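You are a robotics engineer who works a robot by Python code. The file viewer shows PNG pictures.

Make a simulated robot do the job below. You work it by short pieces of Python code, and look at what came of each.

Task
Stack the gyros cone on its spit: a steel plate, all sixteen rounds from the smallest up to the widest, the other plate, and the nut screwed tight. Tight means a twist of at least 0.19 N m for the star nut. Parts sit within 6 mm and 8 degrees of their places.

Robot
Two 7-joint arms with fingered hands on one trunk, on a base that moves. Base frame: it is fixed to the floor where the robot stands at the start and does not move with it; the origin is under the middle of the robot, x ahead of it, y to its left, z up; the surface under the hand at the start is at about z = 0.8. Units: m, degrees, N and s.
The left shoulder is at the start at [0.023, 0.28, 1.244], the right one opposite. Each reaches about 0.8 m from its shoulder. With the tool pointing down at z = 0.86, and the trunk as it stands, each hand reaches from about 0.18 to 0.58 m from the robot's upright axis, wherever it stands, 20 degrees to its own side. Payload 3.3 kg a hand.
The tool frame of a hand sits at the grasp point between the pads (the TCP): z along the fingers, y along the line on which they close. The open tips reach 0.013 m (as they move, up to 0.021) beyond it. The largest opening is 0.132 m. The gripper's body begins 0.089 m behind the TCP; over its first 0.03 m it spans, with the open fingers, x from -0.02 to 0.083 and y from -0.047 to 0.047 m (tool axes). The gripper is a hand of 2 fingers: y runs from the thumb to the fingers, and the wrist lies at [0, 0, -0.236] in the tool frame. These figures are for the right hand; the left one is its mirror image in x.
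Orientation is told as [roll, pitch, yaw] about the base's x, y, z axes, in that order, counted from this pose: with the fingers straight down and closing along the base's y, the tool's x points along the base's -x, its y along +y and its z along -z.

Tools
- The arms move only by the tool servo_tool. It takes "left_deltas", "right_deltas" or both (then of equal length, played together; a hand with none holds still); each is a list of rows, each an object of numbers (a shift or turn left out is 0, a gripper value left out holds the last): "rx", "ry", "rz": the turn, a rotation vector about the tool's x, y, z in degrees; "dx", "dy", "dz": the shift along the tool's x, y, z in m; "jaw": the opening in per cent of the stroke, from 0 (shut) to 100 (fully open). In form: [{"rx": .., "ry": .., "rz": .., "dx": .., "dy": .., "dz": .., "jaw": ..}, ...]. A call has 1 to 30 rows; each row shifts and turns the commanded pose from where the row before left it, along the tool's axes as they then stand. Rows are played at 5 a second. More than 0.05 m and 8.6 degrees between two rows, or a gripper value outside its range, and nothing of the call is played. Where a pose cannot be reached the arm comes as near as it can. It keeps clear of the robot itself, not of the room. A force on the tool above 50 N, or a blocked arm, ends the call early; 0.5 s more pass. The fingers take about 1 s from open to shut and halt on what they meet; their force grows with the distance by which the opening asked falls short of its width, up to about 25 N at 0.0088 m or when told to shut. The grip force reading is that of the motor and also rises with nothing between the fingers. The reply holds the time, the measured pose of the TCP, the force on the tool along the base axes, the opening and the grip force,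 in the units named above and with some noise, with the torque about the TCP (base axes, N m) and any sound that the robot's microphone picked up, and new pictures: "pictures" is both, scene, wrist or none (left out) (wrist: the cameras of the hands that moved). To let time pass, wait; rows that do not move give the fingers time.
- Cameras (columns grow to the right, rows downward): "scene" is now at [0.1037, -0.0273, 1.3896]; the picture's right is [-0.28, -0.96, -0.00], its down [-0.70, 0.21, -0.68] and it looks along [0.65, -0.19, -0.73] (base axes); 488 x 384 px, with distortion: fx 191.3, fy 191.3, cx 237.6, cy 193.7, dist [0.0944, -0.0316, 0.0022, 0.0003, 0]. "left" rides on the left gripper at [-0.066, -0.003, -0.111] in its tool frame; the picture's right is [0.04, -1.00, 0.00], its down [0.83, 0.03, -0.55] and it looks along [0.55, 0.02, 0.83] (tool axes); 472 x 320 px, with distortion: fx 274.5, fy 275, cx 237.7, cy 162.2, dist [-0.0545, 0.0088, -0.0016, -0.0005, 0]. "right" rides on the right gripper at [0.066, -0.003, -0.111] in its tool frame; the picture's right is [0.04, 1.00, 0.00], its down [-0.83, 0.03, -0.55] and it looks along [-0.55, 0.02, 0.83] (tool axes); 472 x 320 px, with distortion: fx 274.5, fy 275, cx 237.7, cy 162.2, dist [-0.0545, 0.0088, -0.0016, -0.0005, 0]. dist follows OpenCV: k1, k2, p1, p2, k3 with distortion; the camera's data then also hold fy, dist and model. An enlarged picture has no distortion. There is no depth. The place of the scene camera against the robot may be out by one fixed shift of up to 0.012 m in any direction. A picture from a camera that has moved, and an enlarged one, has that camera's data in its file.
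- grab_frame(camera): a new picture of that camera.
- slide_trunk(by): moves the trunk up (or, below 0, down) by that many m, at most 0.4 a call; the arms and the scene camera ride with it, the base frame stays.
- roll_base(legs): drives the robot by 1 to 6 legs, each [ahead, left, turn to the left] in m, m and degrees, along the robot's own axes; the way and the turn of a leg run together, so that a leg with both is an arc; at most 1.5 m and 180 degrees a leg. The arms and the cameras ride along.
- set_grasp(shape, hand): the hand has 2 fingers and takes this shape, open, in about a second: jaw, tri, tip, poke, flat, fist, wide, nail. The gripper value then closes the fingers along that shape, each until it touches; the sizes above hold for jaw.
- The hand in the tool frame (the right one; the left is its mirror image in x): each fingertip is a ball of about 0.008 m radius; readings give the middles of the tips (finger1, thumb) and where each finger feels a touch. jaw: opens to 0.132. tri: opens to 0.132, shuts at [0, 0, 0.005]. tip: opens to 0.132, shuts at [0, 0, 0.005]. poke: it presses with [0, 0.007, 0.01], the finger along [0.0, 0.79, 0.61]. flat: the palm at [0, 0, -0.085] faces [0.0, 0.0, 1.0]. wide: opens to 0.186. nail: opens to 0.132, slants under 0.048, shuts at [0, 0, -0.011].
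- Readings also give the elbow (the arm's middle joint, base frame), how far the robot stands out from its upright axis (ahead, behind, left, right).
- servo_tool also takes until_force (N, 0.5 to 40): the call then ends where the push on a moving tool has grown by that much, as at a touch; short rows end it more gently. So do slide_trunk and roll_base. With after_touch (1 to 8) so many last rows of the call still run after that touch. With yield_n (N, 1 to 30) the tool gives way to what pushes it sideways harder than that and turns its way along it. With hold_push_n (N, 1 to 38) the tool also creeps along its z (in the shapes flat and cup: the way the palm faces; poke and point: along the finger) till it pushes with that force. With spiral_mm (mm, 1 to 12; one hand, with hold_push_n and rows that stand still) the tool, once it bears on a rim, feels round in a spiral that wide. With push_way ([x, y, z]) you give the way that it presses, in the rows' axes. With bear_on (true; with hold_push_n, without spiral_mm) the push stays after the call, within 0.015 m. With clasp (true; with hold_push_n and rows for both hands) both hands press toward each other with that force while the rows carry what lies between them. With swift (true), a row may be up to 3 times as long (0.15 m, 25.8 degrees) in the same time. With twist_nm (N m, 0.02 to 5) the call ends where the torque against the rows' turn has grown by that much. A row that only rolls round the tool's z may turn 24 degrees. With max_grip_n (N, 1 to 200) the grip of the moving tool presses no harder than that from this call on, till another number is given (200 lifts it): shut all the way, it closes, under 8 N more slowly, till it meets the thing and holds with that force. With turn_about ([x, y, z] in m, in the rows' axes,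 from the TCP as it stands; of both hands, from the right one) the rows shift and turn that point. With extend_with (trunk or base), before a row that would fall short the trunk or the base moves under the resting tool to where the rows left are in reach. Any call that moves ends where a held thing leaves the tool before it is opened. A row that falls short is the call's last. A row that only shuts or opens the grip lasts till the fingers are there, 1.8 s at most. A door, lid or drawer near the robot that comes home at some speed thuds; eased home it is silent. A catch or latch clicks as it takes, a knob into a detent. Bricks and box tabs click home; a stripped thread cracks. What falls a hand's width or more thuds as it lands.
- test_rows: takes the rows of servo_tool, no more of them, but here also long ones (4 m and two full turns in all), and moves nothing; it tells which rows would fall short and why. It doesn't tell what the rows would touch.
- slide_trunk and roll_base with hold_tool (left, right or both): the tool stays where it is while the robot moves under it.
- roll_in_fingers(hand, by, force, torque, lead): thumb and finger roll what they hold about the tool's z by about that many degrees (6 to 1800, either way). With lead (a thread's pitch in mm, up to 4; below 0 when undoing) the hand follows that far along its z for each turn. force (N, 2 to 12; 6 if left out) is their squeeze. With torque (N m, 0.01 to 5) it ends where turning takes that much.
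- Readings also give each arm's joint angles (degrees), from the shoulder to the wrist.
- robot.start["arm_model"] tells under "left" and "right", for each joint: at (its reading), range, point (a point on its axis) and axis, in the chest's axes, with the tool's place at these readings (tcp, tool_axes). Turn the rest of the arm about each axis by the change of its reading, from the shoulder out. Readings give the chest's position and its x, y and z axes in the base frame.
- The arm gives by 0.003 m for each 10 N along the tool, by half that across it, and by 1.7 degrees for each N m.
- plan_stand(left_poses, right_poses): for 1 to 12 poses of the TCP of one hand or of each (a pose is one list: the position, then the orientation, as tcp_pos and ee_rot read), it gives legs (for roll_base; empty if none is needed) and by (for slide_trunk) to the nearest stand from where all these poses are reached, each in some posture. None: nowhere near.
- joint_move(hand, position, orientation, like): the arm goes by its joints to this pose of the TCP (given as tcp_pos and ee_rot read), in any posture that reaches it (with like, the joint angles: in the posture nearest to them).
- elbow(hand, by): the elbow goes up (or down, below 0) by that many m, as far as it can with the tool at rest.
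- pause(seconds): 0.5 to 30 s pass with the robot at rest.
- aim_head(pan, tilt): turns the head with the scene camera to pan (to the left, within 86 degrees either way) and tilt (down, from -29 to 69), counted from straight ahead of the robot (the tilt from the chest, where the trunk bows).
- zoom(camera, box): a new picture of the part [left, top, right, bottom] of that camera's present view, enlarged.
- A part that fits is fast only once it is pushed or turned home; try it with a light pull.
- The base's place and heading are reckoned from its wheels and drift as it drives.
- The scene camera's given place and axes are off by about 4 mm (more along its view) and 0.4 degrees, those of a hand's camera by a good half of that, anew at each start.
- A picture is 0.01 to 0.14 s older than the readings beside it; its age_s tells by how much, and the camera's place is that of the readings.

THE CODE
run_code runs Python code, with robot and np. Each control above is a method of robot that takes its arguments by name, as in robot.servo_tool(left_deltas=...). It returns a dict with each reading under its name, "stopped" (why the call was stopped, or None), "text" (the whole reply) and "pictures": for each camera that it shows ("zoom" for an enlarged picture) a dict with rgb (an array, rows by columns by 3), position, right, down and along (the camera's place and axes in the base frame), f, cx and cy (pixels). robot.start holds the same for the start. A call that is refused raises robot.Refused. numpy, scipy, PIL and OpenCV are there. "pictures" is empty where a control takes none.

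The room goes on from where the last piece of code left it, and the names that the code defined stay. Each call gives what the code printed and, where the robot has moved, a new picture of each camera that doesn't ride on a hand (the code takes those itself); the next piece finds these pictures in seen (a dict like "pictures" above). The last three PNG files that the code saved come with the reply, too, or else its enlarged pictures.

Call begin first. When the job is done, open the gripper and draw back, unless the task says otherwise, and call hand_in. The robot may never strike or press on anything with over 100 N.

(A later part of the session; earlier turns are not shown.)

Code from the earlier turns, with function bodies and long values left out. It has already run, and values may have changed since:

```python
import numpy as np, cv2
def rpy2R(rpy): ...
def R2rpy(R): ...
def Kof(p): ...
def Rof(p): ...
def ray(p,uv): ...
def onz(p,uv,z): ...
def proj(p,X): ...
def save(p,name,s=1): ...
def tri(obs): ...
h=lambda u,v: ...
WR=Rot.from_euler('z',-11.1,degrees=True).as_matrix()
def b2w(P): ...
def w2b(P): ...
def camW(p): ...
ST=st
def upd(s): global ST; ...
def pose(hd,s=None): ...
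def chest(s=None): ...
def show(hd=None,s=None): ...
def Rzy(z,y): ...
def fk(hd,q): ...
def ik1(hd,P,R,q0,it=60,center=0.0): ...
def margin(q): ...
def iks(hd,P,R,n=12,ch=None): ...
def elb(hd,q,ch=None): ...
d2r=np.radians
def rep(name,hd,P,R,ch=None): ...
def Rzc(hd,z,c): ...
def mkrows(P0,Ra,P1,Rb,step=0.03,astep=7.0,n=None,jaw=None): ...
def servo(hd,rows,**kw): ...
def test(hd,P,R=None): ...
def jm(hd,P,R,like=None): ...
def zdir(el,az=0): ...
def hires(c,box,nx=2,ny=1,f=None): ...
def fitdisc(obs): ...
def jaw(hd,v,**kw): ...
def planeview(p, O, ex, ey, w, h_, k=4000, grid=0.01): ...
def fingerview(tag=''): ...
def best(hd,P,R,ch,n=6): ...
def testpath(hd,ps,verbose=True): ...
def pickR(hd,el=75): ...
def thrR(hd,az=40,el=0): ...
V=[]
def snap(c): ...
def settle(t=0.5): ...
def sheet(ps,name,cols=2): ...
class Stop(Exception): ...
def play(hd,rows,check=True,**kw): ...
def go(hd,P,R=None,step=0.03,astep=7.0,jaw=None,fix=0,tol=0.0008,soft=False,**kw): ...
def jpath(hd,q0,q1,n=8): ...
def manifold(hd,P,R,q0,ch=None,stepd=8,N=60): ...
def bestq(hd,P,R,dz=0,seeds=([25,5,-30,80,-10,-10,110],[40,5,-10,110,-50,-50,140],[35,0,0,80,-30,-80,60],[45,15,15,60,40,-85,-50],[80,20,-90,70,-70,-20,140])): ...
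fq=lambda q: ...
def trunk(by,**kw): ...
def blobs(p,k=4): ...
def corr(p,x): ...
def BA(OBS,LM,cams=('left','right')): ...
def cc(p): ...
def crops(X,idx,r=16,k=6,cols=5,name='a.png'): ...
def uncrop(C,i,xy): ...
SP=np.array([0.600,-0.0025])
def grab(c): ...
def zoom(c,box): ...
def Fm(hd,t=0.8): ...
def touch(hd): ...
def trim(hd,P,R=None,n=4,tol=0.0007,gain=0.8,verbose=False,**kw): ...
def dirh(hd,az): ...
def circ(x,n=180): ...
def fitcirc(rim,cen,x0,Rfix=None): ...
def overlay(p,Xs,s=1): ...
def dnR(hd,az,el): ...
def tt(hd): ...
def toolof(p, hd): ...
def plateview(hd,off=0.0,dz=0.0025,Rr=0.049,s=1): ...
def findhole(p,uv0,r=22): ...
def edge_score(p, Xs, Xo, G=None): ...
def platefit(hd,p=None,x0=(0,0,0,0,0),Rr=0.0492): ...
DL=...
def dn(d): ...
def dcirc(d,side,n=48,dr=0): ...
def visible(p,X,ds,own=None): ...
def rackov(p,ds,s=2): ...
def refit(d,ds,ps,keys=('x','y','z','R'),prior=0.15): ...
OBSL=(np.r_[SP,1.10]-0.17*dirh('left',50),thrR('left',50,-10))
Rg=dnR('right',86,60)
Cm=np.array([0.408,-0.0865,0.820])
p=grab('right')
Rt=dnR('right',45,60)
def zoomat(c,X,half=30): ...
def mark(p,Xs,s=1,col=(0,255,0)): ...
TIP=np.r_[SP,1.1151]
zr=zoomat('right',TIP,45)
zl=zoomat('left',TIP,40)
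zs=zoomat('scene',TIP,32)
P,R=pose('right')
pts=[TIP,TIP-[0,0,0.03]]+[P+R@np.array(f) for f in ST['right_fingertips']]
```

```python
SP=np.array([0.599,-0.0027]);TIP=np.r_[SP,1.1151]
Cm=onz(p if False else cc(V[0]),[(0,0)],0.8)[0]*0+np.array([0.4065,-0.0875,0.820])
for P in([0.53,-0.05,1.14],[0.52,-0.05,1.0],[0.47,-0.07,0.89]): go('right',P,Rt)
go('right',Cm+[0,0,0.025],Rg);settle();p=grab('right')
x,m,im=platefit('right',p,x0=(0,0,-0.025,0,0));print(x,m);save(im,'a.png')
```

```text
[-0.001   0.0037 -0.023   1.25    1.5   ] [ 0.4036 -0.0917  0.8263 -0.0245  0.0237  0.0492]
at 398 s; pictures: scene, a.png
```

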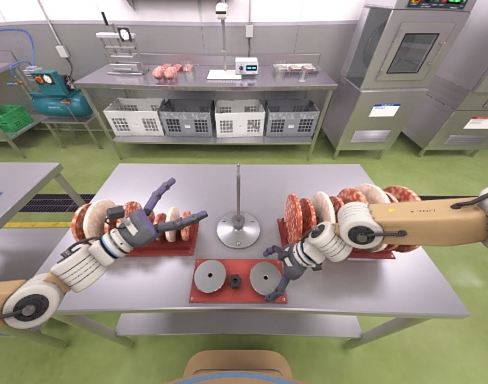

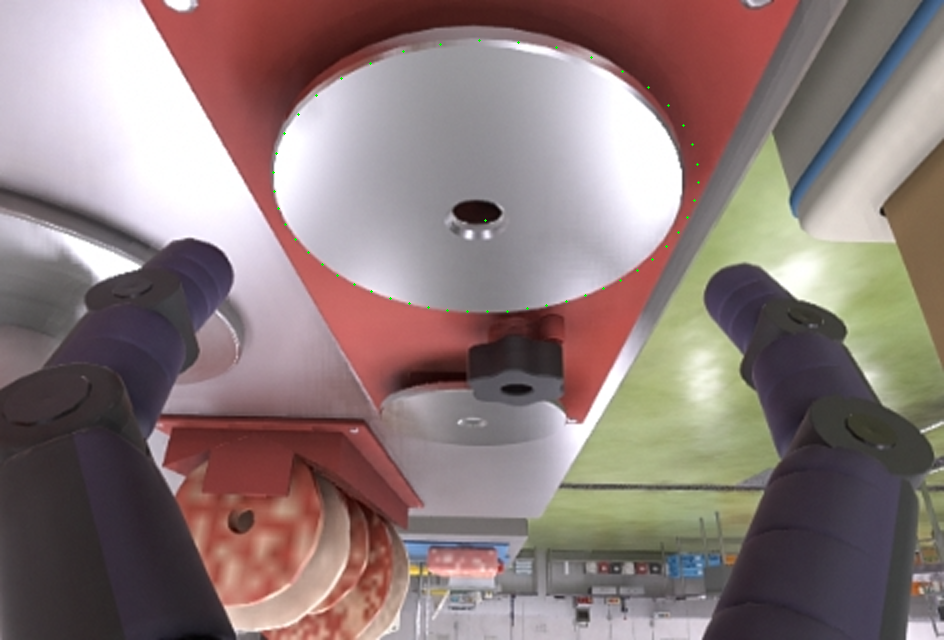

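```python
Cm=onz(p,[h(476,218)],0.8228)[0]-[0,0,0.0023];print(Cm)
T=Cm-0.0045*Rg[:,2]-0.0008*dirh('right',86)
go('right',T+[0,0,0.004],Rg,step=0.006);print(trim('right',T,Rg,n=6,tol=0.0008));show('right')
servo('right',[dict(jaw=74.5)]);tt('right')
servo('right',[dict(jaw=45),{}],max_grip_n=15);tt('right');show('right')
ims=[plateview('right',off=0.0045)]
if ST['right_grip_force']>12 and ST['right_gripper_width']>0.089:
    P,R=pose('right');go('right',P+[0,0,0.008],step=0.004);tt('right');show('right');ims.append(plateview('right',off=0.0045))
    settle(2);tt('right');ims.append(plateview('right',off=0.0045))
sheet([cv2.resize(i[30:250,70:410],None,fx=1.4,fy=1.4,interpolation=cv2.INTER_CUBIC) for i in ims],'a.png')
```

```text
[ 0.4058 -0.088   0.8205]
[ 0.0003  0.0017 -0.0017]
right P [ 0.4059 -0.0893  0.8227] z [ 0.032  0.496 -0.868] y [-0.997  0.072  0.005] F [ 0.3  0.9 -0.3] T [0.02 0.   0.01] w 0.1145 g 0.2 q [73, 29, -115, 96, -30, -6, -27]
  t 404.2 w 0.0986 g 0.0 tips [[-0.5, 58.1, 4.7], [0.0, -57.8, 3.8]] touch [None, [-0.7, -49.6, 5.5]]
  t 405.3 w 0.0924 g 14.8 tips [[-0.4, 54.9, 4.7], [0.3, -56.3, 4.9]] touch [[0.7, 48.1, 4.5], [-0.7, -50.1, 5.2]]
right P [ 0.4046 -0.0883  0.8232] z [ 0.04   0.503 -0.863] y [-0.997  0.071 -0.005] F [-0.6  0.6  0.5] T [ 0.01  0.   -0.03] w 0.0924 g 14.8 q [73, 30, -115, 96, -29, -6, -28]
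  t 406.3 w 0.0916 g 15.6 tips [[-0.4, 54.9, 4.7], [0.3, -56.3, 4.9]] touch [[0.5, 48.1, 5.0], [-1.1, -50.1, 5.0]]
right P [ 0.4038 -0.0888  0.833 ] z [ 0.04   0.503 -0.863] y [-0.997  0.071 -0.005] F [ 0.8 -0.9 -2.4] T [ 0.03 -0.01 -0.04] w 0.0916 g 15.6 q [74, 30, -114, 98, -30, -6, -27]
  t 408.3 w 0.0915 g 14.7 tips [[-0.4, 54.9, 4.7], [0.3, -56.3, 4.9]] touch [[1.1, 48.8, 4.6], [-0.6, -50.5, 5.2]]
at 408 s; pictures: scene, a.png
```

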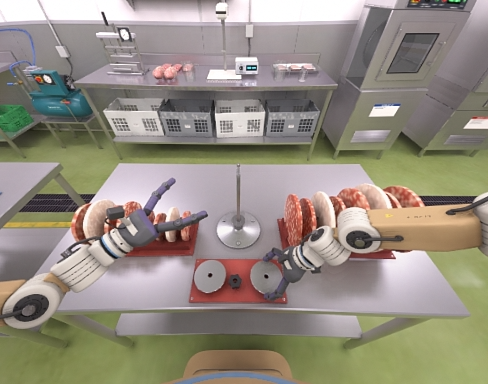

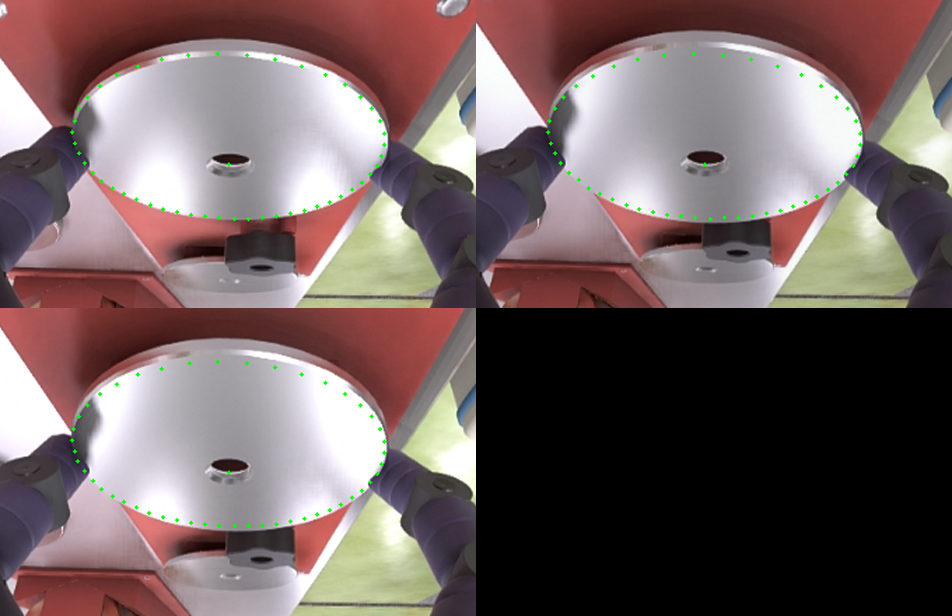

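```python
def gopath(hd,ps,step=0.02,astep=5,**kw):
    P0,Ra=pose(hd);rows=[]
    for P,R in ps:
        P=np.array(P,float);rows+=mkrows(P0,Ra,P,R,step,astep);P0,Ra=P,R
    for i in range(0,len(rows),30):
        s=play(hd,rows[i:i+30],**kw)
        if s['stopped']: show(hd);raise Stop(s['stopped'])
    return s
Rt=dnR('right',45,63);hoff=0.0045*Rt[:,2];Tt=np.r_[SP,1.136]-hoff
gopath('right',[([0.42,-0.085,0.845],dnR('right',78,61)),([0.49,-0.065,0.88],Rt),([0.52,-0.055,1.0],Rt),([0.53,-0.05,1.12],Rt),([0.545,-0.04,1.143],Rt),(Tt,Rt)],step=0.022,astep=6);tt('right')
print(trim('right',Tt,Rt,n=2,tol=0.0012));tt('right');show('right')
pr_=grab('right');zl=zoom('left',[165,15,315,117]);P,R=toolof(pr_,'right')
sheet([overlay(pr_,np.r_[circ(np.r_[P+hoff+[0,0,0.0025],0,0,0.049],48)[0],[P+hoff+[0,0,0.0025]]],2),mark(zl,[TIP,P+hoff],2)],'a.png',cols=1)
```

```text
t 414.3 w 0.0915 g 15.2 tips [[0.2, 52.5, 5.5], [0.3, -56.3, 4.9]] touch [[-0.1, 48.0, 4.9], [-0.9, -49.8, 5.6]]
[-0.0002 -0.0004 -0.0005]
  t 415.3 w 0.0915 g 15.3 tips [[0.2, 52.5, 5.5], [0.3, -56.3, 4.9]] touch [[0.3, 47.7, 5.3], [-1.3, -50.3, 4.7]]
right P [ 0.5974 -0.0046  1.1395] z [ 0.319  0.323 -0.891] y [-0.708  0.706  0.003] F [ 0.4  0.4 -2.9] T [ 0.02 -0.01 -0.04] w 0.0915 g 15.3 q [110, 0, -97, 59, -67, 13, 20]
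at 415 s; pictures: scene, a.png
```

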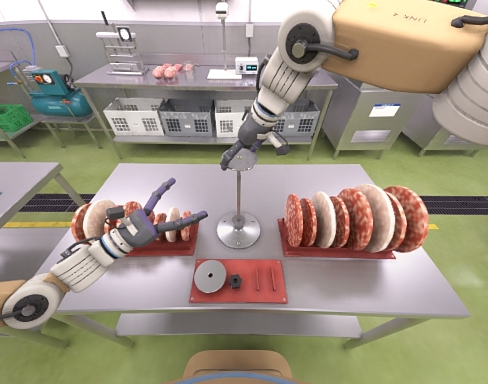

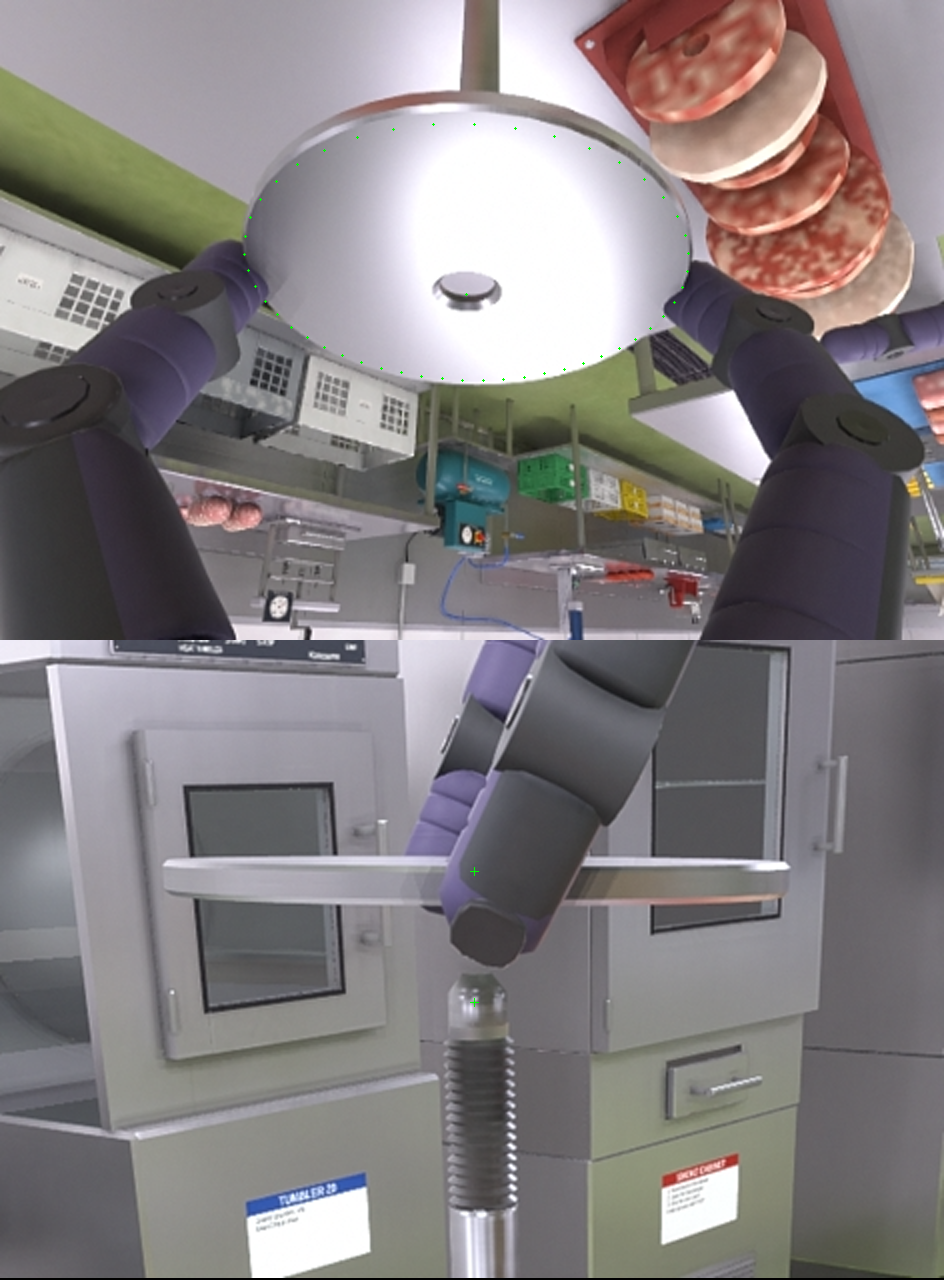

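```python
P,R=pose('right');lat=0.0006*R[:,1]
go('right',Tt+lat+[0,0,-0.03],Rt,step=0.005,until_force=4,soft=True);show('right');tt('right')
pr_=grab('right');zl=zoom('left',[165,25,315,127])
sheet([pr_,zl],'a.png')
```

```text
right P [ 0.598  -0.0033  1.1142] z [ 0.326  0.32  -0.889] y [-0.703  0.711 -0.002] F [-0.5  2.2 -2.9] T [ 0.02 -0.01  0.  ] w 0.0915 g 15.5 q [108, 1, -97, 62, -66, 9, 21]
STOPPED stopped in row 6 (right hand): the force on the tool changed by as much as was asked; the commanded pose now lies on the row's line, as far along as the tool got
  t 417.2 w 0.0915 g 15.5 tips [[0.8, 53.9, 5.2], [0.1, -55.2, 6.1]] touch [[-0.2, 48.8, 4.6], [-0.6, -49.6, 5.4]]
at 417 s; pictures: scene, a.png
```

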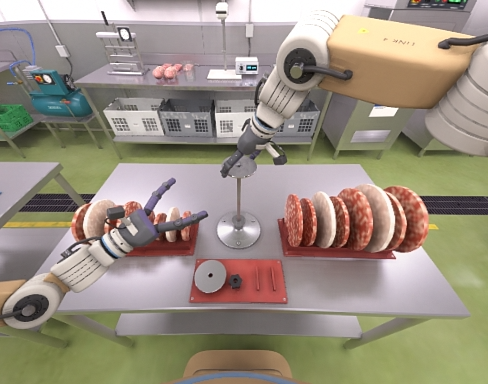

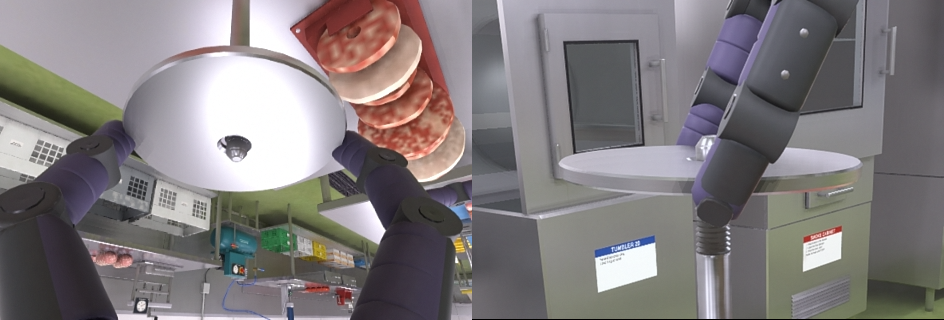

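```python
def rel(hd,d,n=1,extra=0,**kw):
    P,R=pose(hd);return servo(hd,mkrows(P,R,P+np.array(d,float),R,n=n)+[{}]*extra,**kw)
def Fw(hd): return WR.T@np.array(ST[hd+'_ft_force'])
def slide(hd,zend,W,seg=0.03,uf=5,verbose=True,row=0.005,gain=0.0004):
    stuck=0
    for it in range(40):
        P,R=pose(hd);F=Fw(hd)+[0,0,W]
        if P[2]<=zend+0.001: return 'end'
        lat=np.where(np.abs(F[:2])>1.0,F[:2],0)*gain;lat=np.clip(lat,-0.002,0.002)
        if np.abs(lat).max()>0.0007: rel(hd,np.r_[lat,0]);lat=lat*0
        dz=min(seg,P[2]-zend);s_=rel(hd,np.r_[lat,-dz],n=int(np.ceil(dz/row)),until_force=uf)
        P1,_=pose(hd);F=Fw(hd)+[0,0,W]
        if verbose: print(P1,F.round(1),s_[hd+'_gripper_width'],s_[hd+'_grip_force'],(s_['stopped'] or '')[:60])
        if s_['stopped'] and 'left the tool' in s_['stopped']: return 'lost'
        stuck=stuck+1 if P[2]-P1[2]<0.002 else 0
        if F[2]>W+2.5 or stuck>=3: return 'blocked'
print(slide('right',1.07,2.9,seg=0.015));tt('right')
print(slide('right',0.885,2.9,seg=0.03));tt('right');show('right')
sheet([grab('right'),grab('left')],'a.png')
```

```text
[ 0.5967 -0.0035  1.1015] [-0.9  2.9 -0.5] 0.0914 15.1 
[ 0.5969 -0.0025  1.0864] [ 0.2 -0.1  0.4] 0.0911 15.5 
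[ 0.5957 -0.0035  1.0716] [ 1.1  0.5 -0.2] 0.0911 14.7 
[ 0.5973 -0.003   1.0682] [-0.   1.1  0.3] 0.0912 14.7 
end
  t 422.1 w 0.0912 g 14.7 tips [[0.5, 53.7, 4.8], [-0.1, -55.2, 5.1]] touch [[0.5, 48.4, 5.0], [-0.7, -50.1, 5.3]]
[ 0.5987 -0.0025  1.0412] [-1.5 -0.5  0.9] 0.0913 14.8 
[ 0.5977 -0.0012  1.0078] [-0.2 -0.5  0.1] 0.0912 15.3 
[ 0.5961 -0.0025  0.9784] [0.5 0.6 0. ] 0.0912 14.7 
[ 0.5976 -0.0031  0.9489] [-0.8 -0.1 -0.3] 0.0913 15.0 
[ 0.5957 -0.0029  0.9193] [-0.5  0.7 -0.4] 0.0912 15.3 
[0.5965 0.0001 0.8892] [ 0.2 -0.4 -1.1] 0.0913 15.3 
[ 0.5974 -0.0015  0.8851] [ 0.4 -1.1  0.4] 0.0912 15.1 
end
  t 432.5 w 0.0912 g 15.1 tips [[0.1, 52.2, 6.2], [-0.3, -56.2, 3.6]] touch [[-0.4, 48.3, 5.0], [-0.4, -50.9, 3.9]]
right P [ 0.5974 -0.0015  0.8851] z [ 0.327  0.317 -0.89 ] y [-0.702  0.712 -0.005] F [ 0.4 -1.1 -2.5] T [-0.02 -0.04 -0.02] w 0.0912 g 15.1 q [80, -3, -107, 51, -43, -3, 10]
at 432 s; pictures: scene, a.png
```

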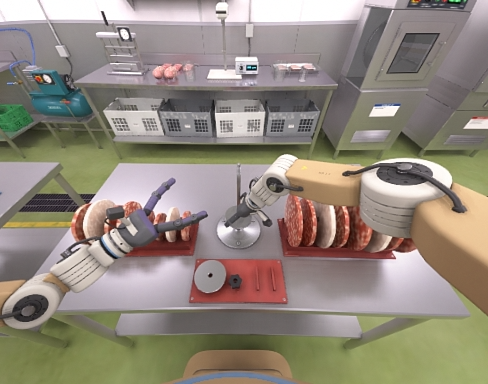

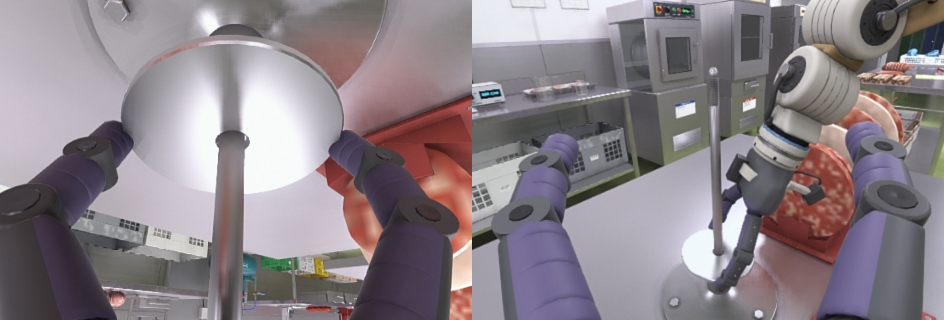

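```python
rel('right',[0,0,-0.03],n=10,until_force=3);show('right');print(Fm('right'));tt('right')
P,R=pose('right');print('plate mid z',(P+0.0045*R[:,2])[2])
if P[2]<0.868:
    jaw('right',90,max_grip_n=200);tt('right')
    go('right',P-0.04*R[:,2]+[0,0,0.0],step=0.015);go('right',[0.50,-0.08,0.96],Rt);settle()
sheet([grab('right'),zoom('left',[170,200,330,310])],'a.png')
```

```text
right P [ 0.596  -0.0029  0.8692] z [ 0.326  0.318 -0.89 ] y [-0.702  0.712 -0.003] F [ 1.  -0.3 -2.1] T [0.04 0.02 0.01] w 0.0917 g 15.1 q [78, -4, -108, 47, -42, -2, 9]
STOPPED stopped in row 8 (right hand): the force on the tool changed by as much as was asked; the commanded pose now lies on the row's line, as far along as the tool got
[-0.0673 -0.1763 -1.92  ]
  t 435.3 w 0.0917 g 14.8 tips [[0.1, 52.2, 6.2], [-0.3, -56.2, 3.6]] touch [[-0.2, 47.7, 6.2], [-0.4, -50.0, 4.3]]
plate mid z 0.8652940667849145
at 435 s; pictures: scene, a.png
```

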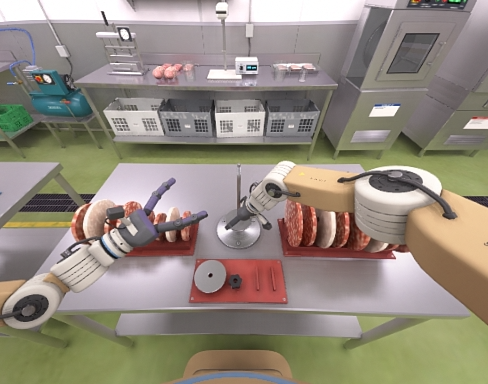

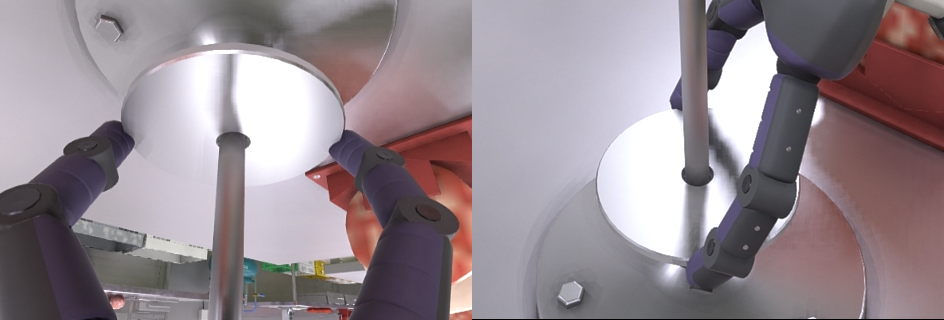

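```python
rel('right',[0,0,-0.006],n=4,until_force=3);show('right');print(Fm('right'));tt('right')
P,R=pose('right');print('plate mid z',(P+0.0045*R[:,2])[2])
jaw('right',90,max_grip_n=200);tt('right')
go('right',P-0.04*R[:,2],step=0.015);go('right',[0.50,-0.08,0.96],Rt);settle()
zl=zoom('left',[170,200,330,310]);pr_=grab('right')
sheet([overlay(pr_,circ(np.r_[SP,0.864,0,0,0.049],48)[0]),overlay(zl,circ(np.r_[SP,0.864,0,0,0.049],48)[0])],'a.png')
```

```text
right P [ 0.5956 -0.0031  0.8691] z [ 0.326  0.319 -0.89 ] y [-0.702  0.713 -0.002] F [ 0.   0.3 -1.4] T [ 0.06  0.03 -0.03] w 0.0917 g 14.9 q [78, -4, -108, 47, -42, -2, 9]
STOPPED stopped in row 3 (right hand): the force on the tool changed by as much as was asked; the commanded pose now lies on the row's line, as far along as the tool got
[-0.0109 -0.3079 -1.84  ]
  t 437.1 w 0.0917 g 14.8 tips [[0.1, 52.2, 6.2], [-0.3, -56.2, 3.6]] touch [[0.5, 48.2, 6.1], [0.2, -50.5, 4.3]]
plate mid z 0.8651940667849145
  t 438.5 w 0.119 g 0.0 tips [[-0.9, 66.3, 5.4], [0.4, -68.0, 5.0]] touch None
at 441 s; pictures: scene, a.png
```

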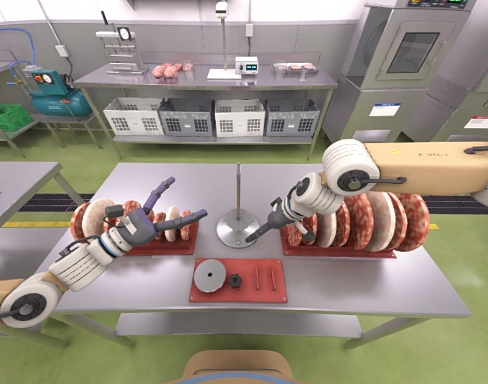

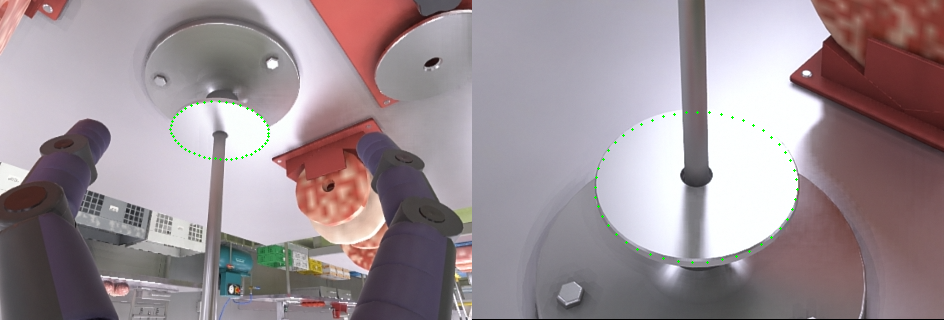

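```python
ZT=0.866
pth=[([0.47,-0.06,0.98],dnR('right',35,50)),([0.47,-0.06,0.99],Rzc('right',zdir(40,35),[-0.57,0.82,0])),([0.47,-0.07,1.0],thrR('right',40,25)),([0.49,-0.11,1.05],thrR('right',45,5))]
OBSR=(np.r_[SP,1.10]-0.19*dirh('right',48),thrR('right',48,-10))
t=testpath('right',pth+[OBSR])
if 'every' in t:
    for P,R in pth+[OBSR]: go('right',P,R)
show('right')
def lpath_in(y): return [([0.56,0.2,1.12],thrR('left',40,0)),([0.56,0.5*(y+0.22),1.1],Rzc('left',zdir(32,-18),[0,-0.55,1])),([0.555,y,1.06],pickR('left',60))]
def lpath_out(y): return [([0.565,y,1.06],pickR('left',62)),([0.57,0.5*(y+0.2),1.11],Rzc('left',zdir(32,-18),[0,-0.55,1])),([0.57,0.16,1.14],thrR('left',40,0)),(np.r_[SP,1.145],thrR('left',45,0))]
for i in(2,0,7):
    d=DL[i];C=np.array([d['x'],d['y'],d['z']]);Rk=pickR('left',82)
    testpath('left',lpath_in(d['y'])+[(C-0.1*Rk[:,2],Rk),(C,Rk),(C+[0,0,0.07],Rk)]+lpath_out(d['y'])+[(np.r_[SP,0.873],thrR('left',45,0))])
```

```text
every row is in reach
right P [ 0.4721 -0.1412  1.1005] z [0.658 0.731 0.18 ] y [ 0.743 -0.669  0.004] F [-0.4 -0.1 -0.7] T [0.03 0.02 0.01] w 0.119 g 0.1 q [24, 58, -72, 119, 30, 10, 135]
every row is in reach
left hand would fall short: row 2, 3, 8 (row 2: joint 7 at its end (1 is at the shoulder); short by 0.003 m and 6.0 degrees; another posture of the arm reaches the last pose; with extend_with the robot looks for a place from which the rows are in reach)
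every row is in reach
at 452 s; pictures: scene
```

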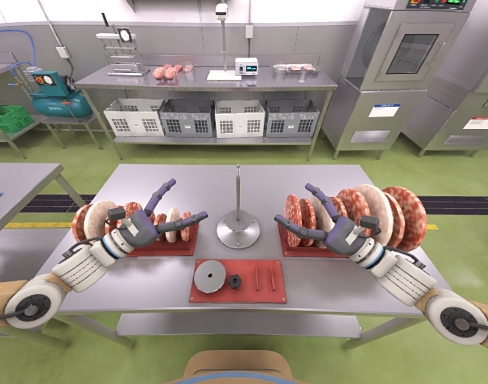

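```python
def dC(d): return np.array([d['x'],d['y'],d['z']])
def shape(hd,sh):
    if ST[hd+'_shape']!=sh: upd(robot.set_grasp(shape=sh,hand=hd))
def pct(hd,w): return float(np.clip(100*w/(0.186 if ST[hd+'_shape']=='wide' else 0.132),0,100))
def approach(hd,d,ds,el=82,depth=-0.001,clear=0.011,name='a.png'):
    C=dC(d);Rk=pickR(hd,el);pre=C-(d['R']+0.035)*Rk[:,2]
    go(hd,pre,Rk,jaw=pct(hd,2*d['R']+2*clear));trim(hd,pre,Rk,n=2,tol=0.0015);p=grab(hd)
    d0=dict(d);refit(d,ds,[p],keys=('x','y'));print('refit dx,dy',round(d['x']-d0['x'],4),round(d['y']-d0['y'],4))
    if abs(d['x']-d0['x'])>0.004 or abs(d['y']-d0['y'])>0.004: d.update(d0);print('refit rejected')
    im=rackov(p,ds,1);T=dC(d)+depth*Rk[:,2]
    go(hd,T-0.025*Rk[:,2],Rk,step=0.015,until_force=5);trim(hd,T-0.025*Rk[:,2],Rk,n=2,tol=0.0012);im2=rackov(grab(hd),ds,1)
    go(hd,T,Rk,step=0.008,until_force=5);print('err',trim(hd,T,Rk,n=4,tol=0.001));tt(hd)
    return [im,im2]
def grip(hd,d,g=14):
    servo(hd,[dict(jaw=pct(hd,2*d['R']-0.003))]);tt(hd);servo(hd,[dict(jaw=pct(hd,2*d['R']-0.03)),{}],max_grip_n=g);tt(hd);show(hd)
d=DL[2]
gopath('left',lpath_in(d['y']),step=0.03,astep=7)
ims=approach('left',d,DL);grip('left',d)
P,R=pose('left');rel('left',[0,0,0.02],n=4,until_force=8);rel('left',[0,0,0.05],n=4);tt('left');show('left');ims.append(grab('left'))
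gopath('left',lpath_out(d['y'])[:3],step=0.025,astep=6);tt('left');show('left');ims.append(grab('left'))
sheet(ims,'a.png');save(grab('right'),'b.png',2)
```

```text
refit dx,dy -0.001 0.002
err [ 0.0005 -0.0004 -0.0004]
  t 466.2 w 0.1161 g 0.1 tips [[0.2, 66.4, 5.1], [-0.7, -66.3, 3.9]] touch None
  t 468.4 w 0.0916 g 0.1 tips [[-0.6, 51.8, 5.8], [-0.6, -55.8, 5.5]] touch [[-0.3, 47.5, 3.5], [-0.4, -51.1, -2.8]]
  t 469.2 w 0.0879 g 13.9 tips [[-0.3, 51.7, 4.4], [0.1, -53.0, 4.9]] touch [[-0.4, 45.8, 3.7], [0.1, -47.5, -2.8]]
left P [0.5714 0.2763 0.8601] z [ 0.137  0.005 -0.99 ] y [ 0.991 -0.002  0.137] F [-0.7  1.3  0.6] T [ 0.01 -0.01 -0.02] w 0.0879 g 13.9 q [81, 20, -108, 54, -61, 0, 126]
  t 471.8 w 0.0867 g 14.1 tips [[-0.3, 51.7, 4.4], [-0.1, -51.8, 4.8]] touch [[0.2, 46.8, 3.8], [-0.6, -47.5, -2.9]]
left P [0.5717 0.2764 0.9309] z [ 0.137  0.005 -0.99 ] y [ 0.991 -0.002  0.137] F [-0.7 -0.1 -1.2] T [0.02 0.01 0.  ] w 0.0867 g 14.1 q [89, 24, -103, 63, -71, -1, 130]
  t 477.7 w 0.0867 g 13.8 tips [[-0.3, 51.7, 4.4], [0.2, -52.3, 4.1]] touch [[-0.6, 45.7, 4.3], [-0.3, -47.6, -3.5]]
left P [0.5693 0.163  1.1406] z [ 0.765 -0.644 -0.002] y [0.644 0.765 0.003] F [-0.4 -0.2 -0.5] T [0.   0.   0.01] w 0.0867 g 13.8 q [19, 43, -26, 117, -15, -10, 141]
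at 478 s; pictures: scene, a.png, b.png
```

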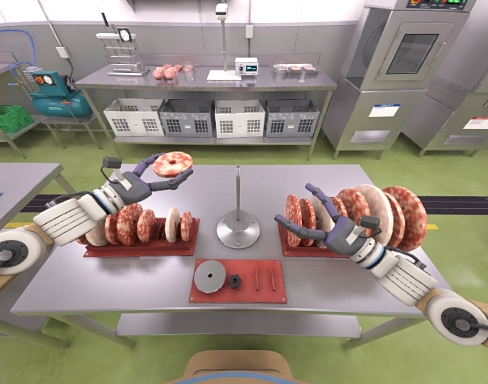

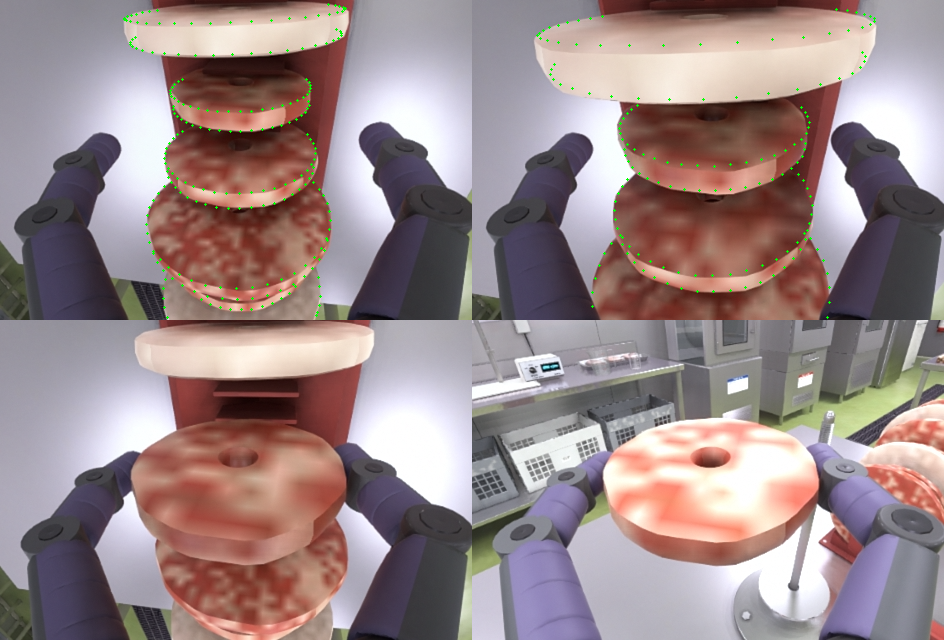

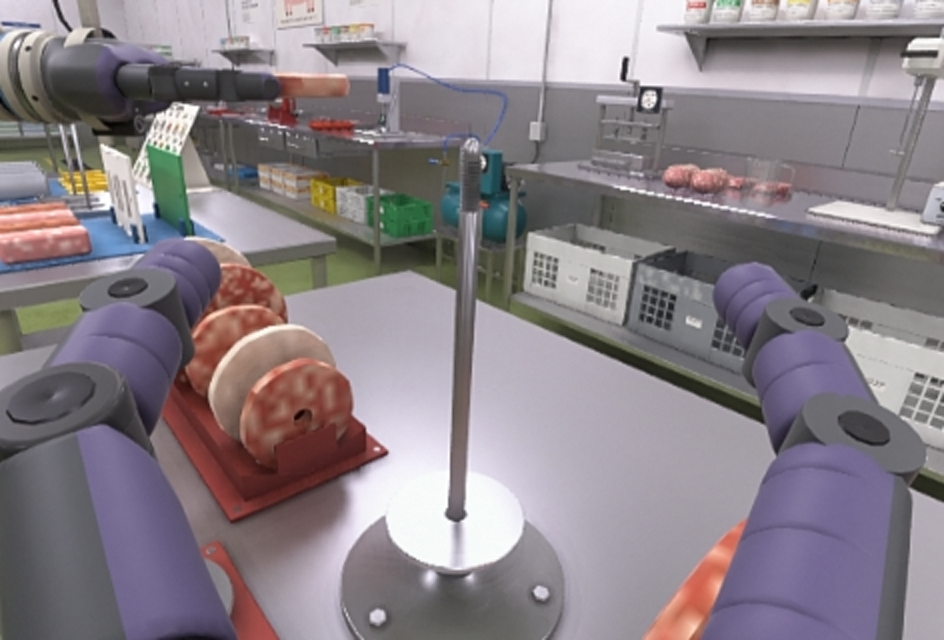

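```python
TH=0.0135
def cdir(hd,R): return R[:,0] if hd=='right' else -R[:,0]
def holefit(hd,a0=0.001,p=None,tilt=0.,rng_a=0.008):
    p=p or grab(hd);P,R=toolof(p,hd);c=cdir(hd,R);G=p['rgb'].astype(np.float32);t=np.linspace(0,2*np.pi,32,endpoint=False)
    e1=R[:,2]*np.cos(d2r(tilt))-c*np.sin(d2r(tilt));nn=np.cross(e1,R[:,1]);nn*=np.sign(nn@c)
    ring=lambda C,r:C+r*(np.cos(t)[:,None]*e1+np.sin(t)[:,None]*R[:,1])
    cen=lambda a,b:P+a*e1+b*R[:,1]
    sc=lambda a,b:edge_score(p,ring(cen(a,b)+nn*TH/2,0.009),ring(cen(a,b)+nn*TH/2,0.011),G)
    s_,a,b=max((sc(a,b),a,b) for a in np.arange(a0-rng_a,a0+rng_a+1e-4,0.001) for b in np.arange(-0.006,0.0061,0.001))
    s_,a,b=max((sc(a+i,b+j),a+i,b+j) for i in(-.0005,0,.0005) for j in(-.0005,0,.0005))
    C=cen(a,b);print('hole a,b',round(a,4),round(b,4),'score',round(s_,2))
    return R.T@(C-P),overlay(p,ring(C+nn*TH/2,0.009)[::2],1)
def overtip(hd,ho,R,z=1.138):
    T=np.r_[SP,z]-R@ho;go(hd,T,R,step=0.02,astep=5);print('err',trim(hd,T,R,n=3,tol=0.001));return T
ho,im=holefit('left');Rl=thrR('left',45,0)
T=overtip('left',ho,Rl);ho2,im2=holefit('left');P,R=pose('left')
zr=zoom('right',[150,15,320,130]);sheet([im,im2,mark(zr,[TIP,P+R@ho])],'a.png')
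```

```text
hole a,b -0.0005 0.0005 score 7.63
err [ 0.0002 -0.0003 -0.0009]
hole a,b -0.0005 0.0005 score 7.56
at 482 s; pictures: scene, a.png
```

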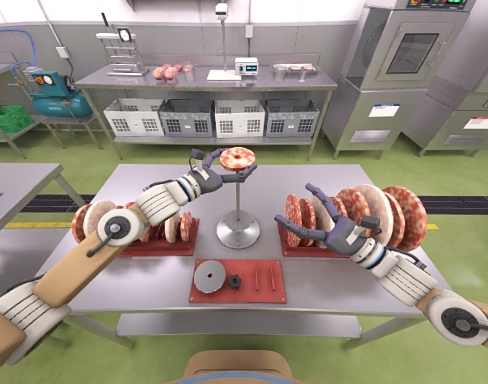

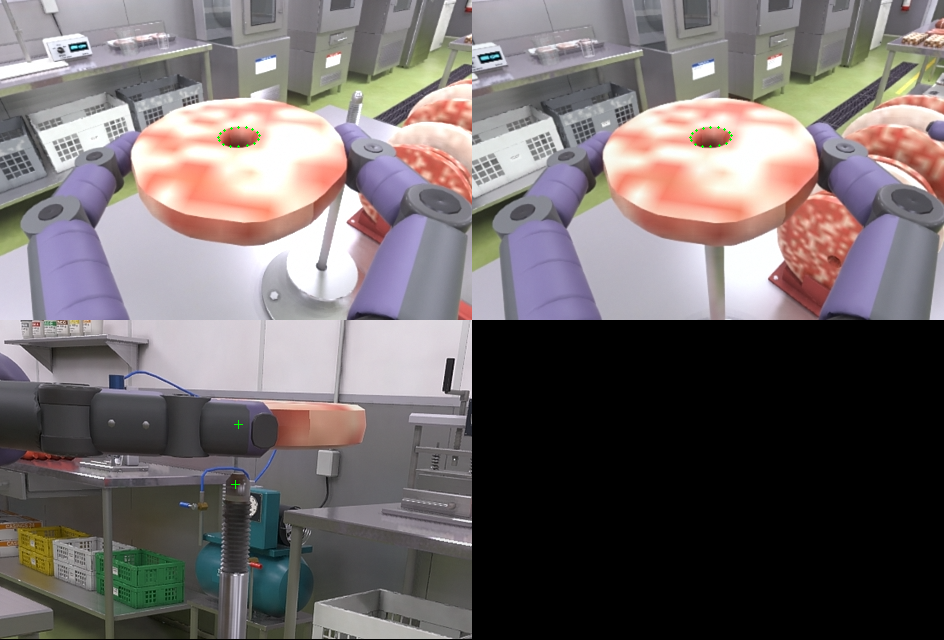

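```python
print(slide('left',1.09,0.9,seg=0.025,uf=4));im=grab('left')
go('left',np.r_[SP,0.95]-Rl@ho,Rl,step=0.012,until_force=6) if False else None
print(slide('left',0.95,0.9,seg=0.05,uf=5))
Rl5=thrR('left',45,5);go('left',np.r_[SP,0.91]-Rl5@ho,Rl5,step=0.006,until_force=5);show('left');tt('left')
sheet([im,grab('left'),grab('right')],'a.png');save(hires('scene',[40,190,290,340],2,1),'b.png')
```

```text
[ 0.6006 -0.0047  1.1129] [-0.2 -0.1 -0.5] 0.0852 13.9 
[ 0.6004 -0.0036  1.0897] [-0.2  1.2 -0.5] 0.0852 13.8 
end
[ 0.6012 -0.0043  1.0389] [ 0.1  0.1 -0.9] 0.0851 14.1 
[ 0.5993 -0.0032  0.9908] [ 0.6 -2.   0.4] 0.0848 14.1 
[ 0.6003 -0.0045  0.9493] [ 0.6  0.1 -0.1] 0.0848 14.4 
end
left P [ 0.5996 -0.0032  0.9109] z [ 0.705 -0.705 -0.082] y [ 0.707  0.707 -0.004] F [-0.2 -3.2 -0.4] T [-0.01 -0.02 -0.02] w 0.0848 g 14.2 q [25, 7, -45, 58, -6, 16, 110]
  t 493.9 w 0.0848 g 14.2 tips [[-0.3, 51.7, 4.4], [0.0, -52.0, 4.8]] touch [[-0.1, 46.5, 4.5], [0.2, -47.8, -4.7]]
at 494 s; pictures: scene, a.png, b.png
```

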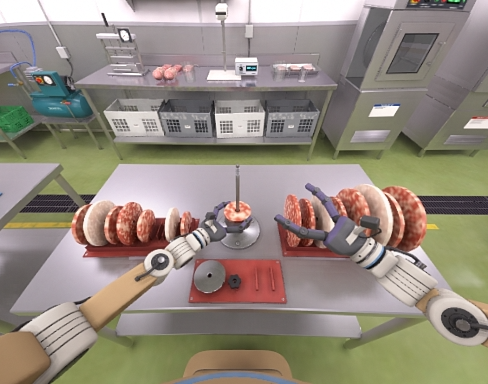

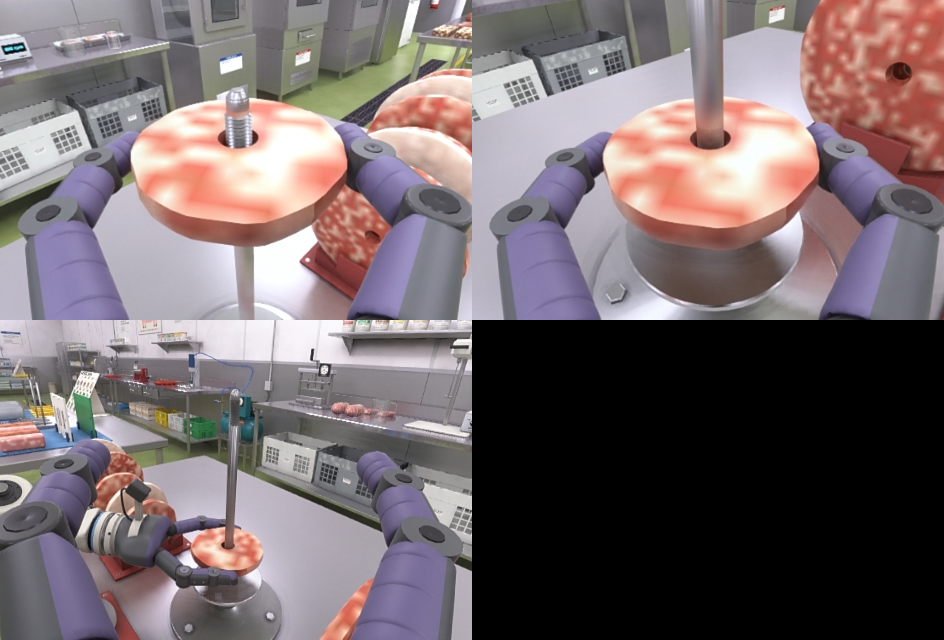

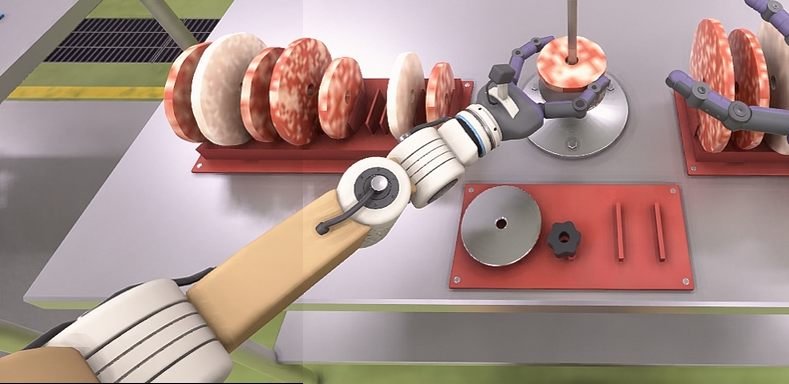

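```python
SPH={'left':np.array([0.600,-0.004]),'right':np.array([0.5985,-0.0025])}
Rl5=thrR('left',40,5);go('left',np.r_[SPH['left'],0.89]-Rl5@ho,Rl5,step=0.006,astep=2,until_force=6);show('left')
def land(hd,zs,ho,W,uf=3.0):
    # lower until the round's centre is at zs or the stack bears it
    for it in range(5):
        P,R=pose(hd);zc=(P+R@ho)[2];dz=zc-(zs-0.002)
        if dz<0.001: break
        F=Fw(hd);lat=np.clip(np.where(np.abs(F[:2])>1.2,F[:2],0)*0.0004,-0.002,0.002)
        s_=rel(hd,np.r_[lat,-dz],n=int(np.ceil(dz/0.003)),until_force=uf+0.5*W);F=Fm(hd,0.5);P,R=pose(hd);zc=(P+R@ho)[2]
        print(' land',round(zc,4),F.round(1))
        if F[2]>0.5 or zc<zs+0.001: break
    return zc
zc=land('left',ZT+TH/2,ho,0.9);tt('left');im=grab('left')
jaw('left',pct('left',2*d['R']+0.03),max_grip_n=200);tt('left')
P,R=pose('left');go('left',P+[0,0,0.03],step=0.01);go('left',P+[0,0,0.08]-0.07*dirh('left',40),step=0.025);settle()
sheet([im,grab('left'),zoom('right',[150,170,320,285])],'a.png');show('left')
```

```text
left P [ 0.5994 -0.004   0.8898] z [ 0.76  -0.644 -0.089] y [0.647 0.763 0.003] F [ 2.3  0.1 -0.8] T [ 0.    0.   -0.01] w 0.0848 g 13.7 q [23, 3, -44, 54, -1, 17, 107]
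 land 0.871 [0.2 0.1 2.2]
  t 497.4 w 0.0848 g 13.7 tips [[0.3, 51.7, 5.3], [0.1, -51.0, 4.8]] touch [[0.3, 48.0, 3.2], [-0.3, -48.2, -4.8]]
  t 498.6 w 0.1261 g 0.1 tips [[-0.3, 71.7, 4.4], [0.0, -72.6, 4.6]] touch None
left P [0.545  0.0398 0.9489] z [ 0.76  -0.644 -0.091] y [0.647 0.763 0.003] F [ 0.6 -0.3  0.6] T [0.02 0.02 0.02] w 0.1262 g 0.0 q [12, 20, -44, 90, 1, 0, 112]
at 502 s; pictures: scene, a.png
```

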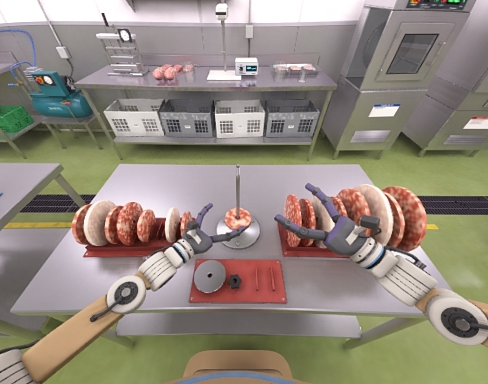

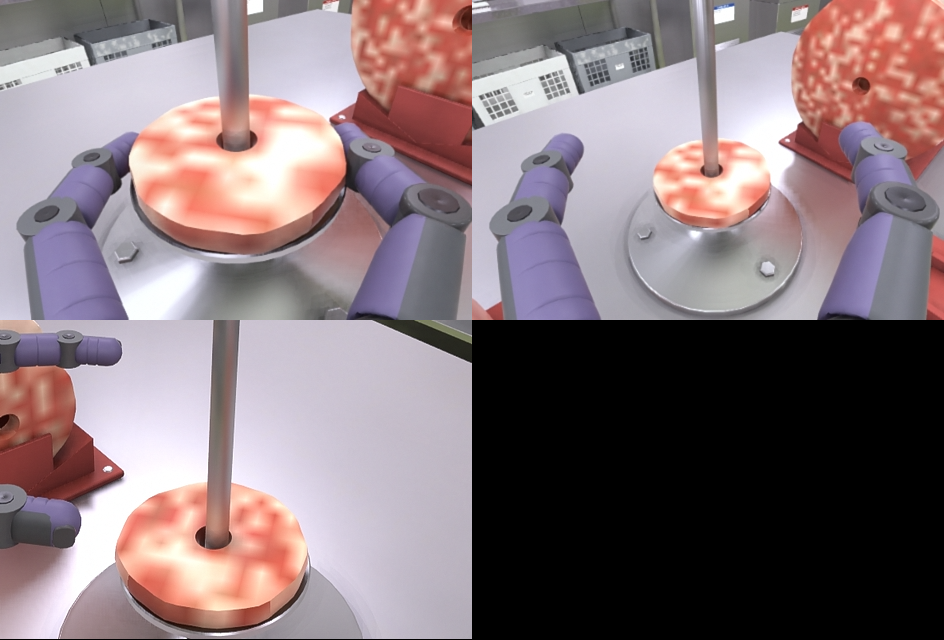

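```python
NS=1;ZT=0.8645+TH
DL[2]['gone']=True
live=lambda ds:[d for d in ds if not d.get('gone')]
def lpath_in(y):
    yy=max(y,0.28);return [([0.55,0.13,1.06],thrR('left',40,0)),([0.56,0.2,1.11],thrR('left',35,0)),([0.56,0.5*(yy+0.22),1.09],Rzc('left',zdir(32,-15),[0,-0.55,1])),([0.555,yy,1.05],pickR('left',60)),([0.555,y,1.02],pickR('left',70))]
def lpath_out(y):
    yy=max(y,0.28);return [([0.565,y,1.03],pickR('left',70)),([0.565,yy,1.06],pickR('left',60)),([0.57,0.5*(yy+0.2),1.11],Rzc('left',zdir(32,-18),[0,-0.55,1])),([0.57,0.16,1.14],thrR('left',40,0))]
def testcycle(d,el=82):
    C=dC(d);Rk=pickR('left',el)
    return testpath('left',lpath_in(d['y'])+[(C-0.1*Rk[:,2],Rk),(C,Rk),(C+[0,0,0.07],Rk)]+lpath_out(d['y'])+[(np.r_[SP,1.14],thrR('left',40,0)),(np.r_[SP,ZT],thrR('left',40,4))])
def fetch(d,depth=0.0,g=14,el=82):
    if 'every' not in testcycle(d,el): raise Stop('reach')
    gopath('left',lpath_in(d['y']),step=0.035,astep=8)
    shape('left','wide' if d['R']>0.057 else 'jaw')
    ims=approach('left',d,live(DL),depth=depth,el=el);grip('left',d,g)
    if ST['left_grip_force']<0.7*g or abs(ST['left_gripper_width']-(2*d['R']-0.007))>0.009: sheet(ims+[grab('left')],'a.png');raise Stop('grip')
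    rel('left',[0,0,0.02],n=4,until_force=9)
    if ST['stopped']: raise Stop(ST['stopped'])
    rel('left',[0,0,0.05],n=4);tt('left');ims.append(grab('left'));d['gone']=True
    return ims
d=DL[0];ims=fetch(d)
gopath('left',lpath_out(d['y']),step=0.03,astep=7);tt('left');show('left')
ho,im=holefit('left',a0=0.0);ims.append(im);Rl=thrR('left',40,0)
def overtip(hd,ho,R,z=1.138):
    T=np.r_[SPH[hd],z]-R@ho;go(hd,T,R,step=0.025,astep=5);print('err',trim(hd,T,R,n=2,tol=0.0012));return T
T=overtip('left',ho,Rl);ho2,im2=holefit('left',a0=ho[2]);P,R=pose('left')
zr=zoom('right',[150,15,320,130]);sheet(ims+[im2,mark(zr,[TIP,P+R@ho])],'a.png')
```

```text
every row is in reach
refit dx,dy 0.001 0.0005
err [-0.0002  0.0005 -0.0001]
  t 516.9 w 0.1262 g 0.1 tips [[-0.5, 71.3, 4.9], [0.0, -72.6, 4.6]] touch None
  t 518.2 w 0.1002 g 8.4 tips [[0.7, 54.1, 7.1], [0.3, -56.6, 6.2]] touch [[0.3, 48.9, 5.3], [0.2, -50.7, 3.1]]
  t 519.0 w 0.0956 g 14.3 tips [[-0.2, 54.6, 6.2], [-0.1, -56.1, 4.7]] touch [[0.4, 51.0, 4.7], [0.1, -51.4, 1.8]]
left P [0.5704 0.1832 0.8649] z [ 0.143 -0.    -0.99 ] y [ 0.99  -0.003  0.143] F [-0.3  0.6 -0.7] T [-0.01 -0.    0.02] w 0.0956 g 14.3 q [82, 6, -110, 49, -62, 1, 136]
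  t 521.4 w 0.0955 g 13.7 tips [[-0.2, 54.6, 6.2], [-0.1, -56.1, 4.7]] touch [[-0.2, 50.8, 4.4], [-0.2, -51.1, 1.9]]
  t 527.2 w 0.0955 g 13.7 tips [[-0.9, 53.7, 5.8], [-0.6, -56.9, 5.0]] touch [[-0.2, 49.0, 4.4], [-0.7, -51.9, 1.8]]
left P [0.5664 0.1596 1.1413] z [ 0.764 -0.645  0.001] y [ 0.645  0.764 -0.003] F [-0.4 -0.6 -1. ] T [-0.    0.01 -0.04] w 0.0955 g 13.7 q [23, 48, -37, 117, -5, -10, 143]
hole a,b -0.0025 0.0005 score 7.19
err [-0.0006  0.0013  0.0004]
hole a,b -0.0025 0.0005 score 6.84
at 531 s; pictures: scene, a.png
```

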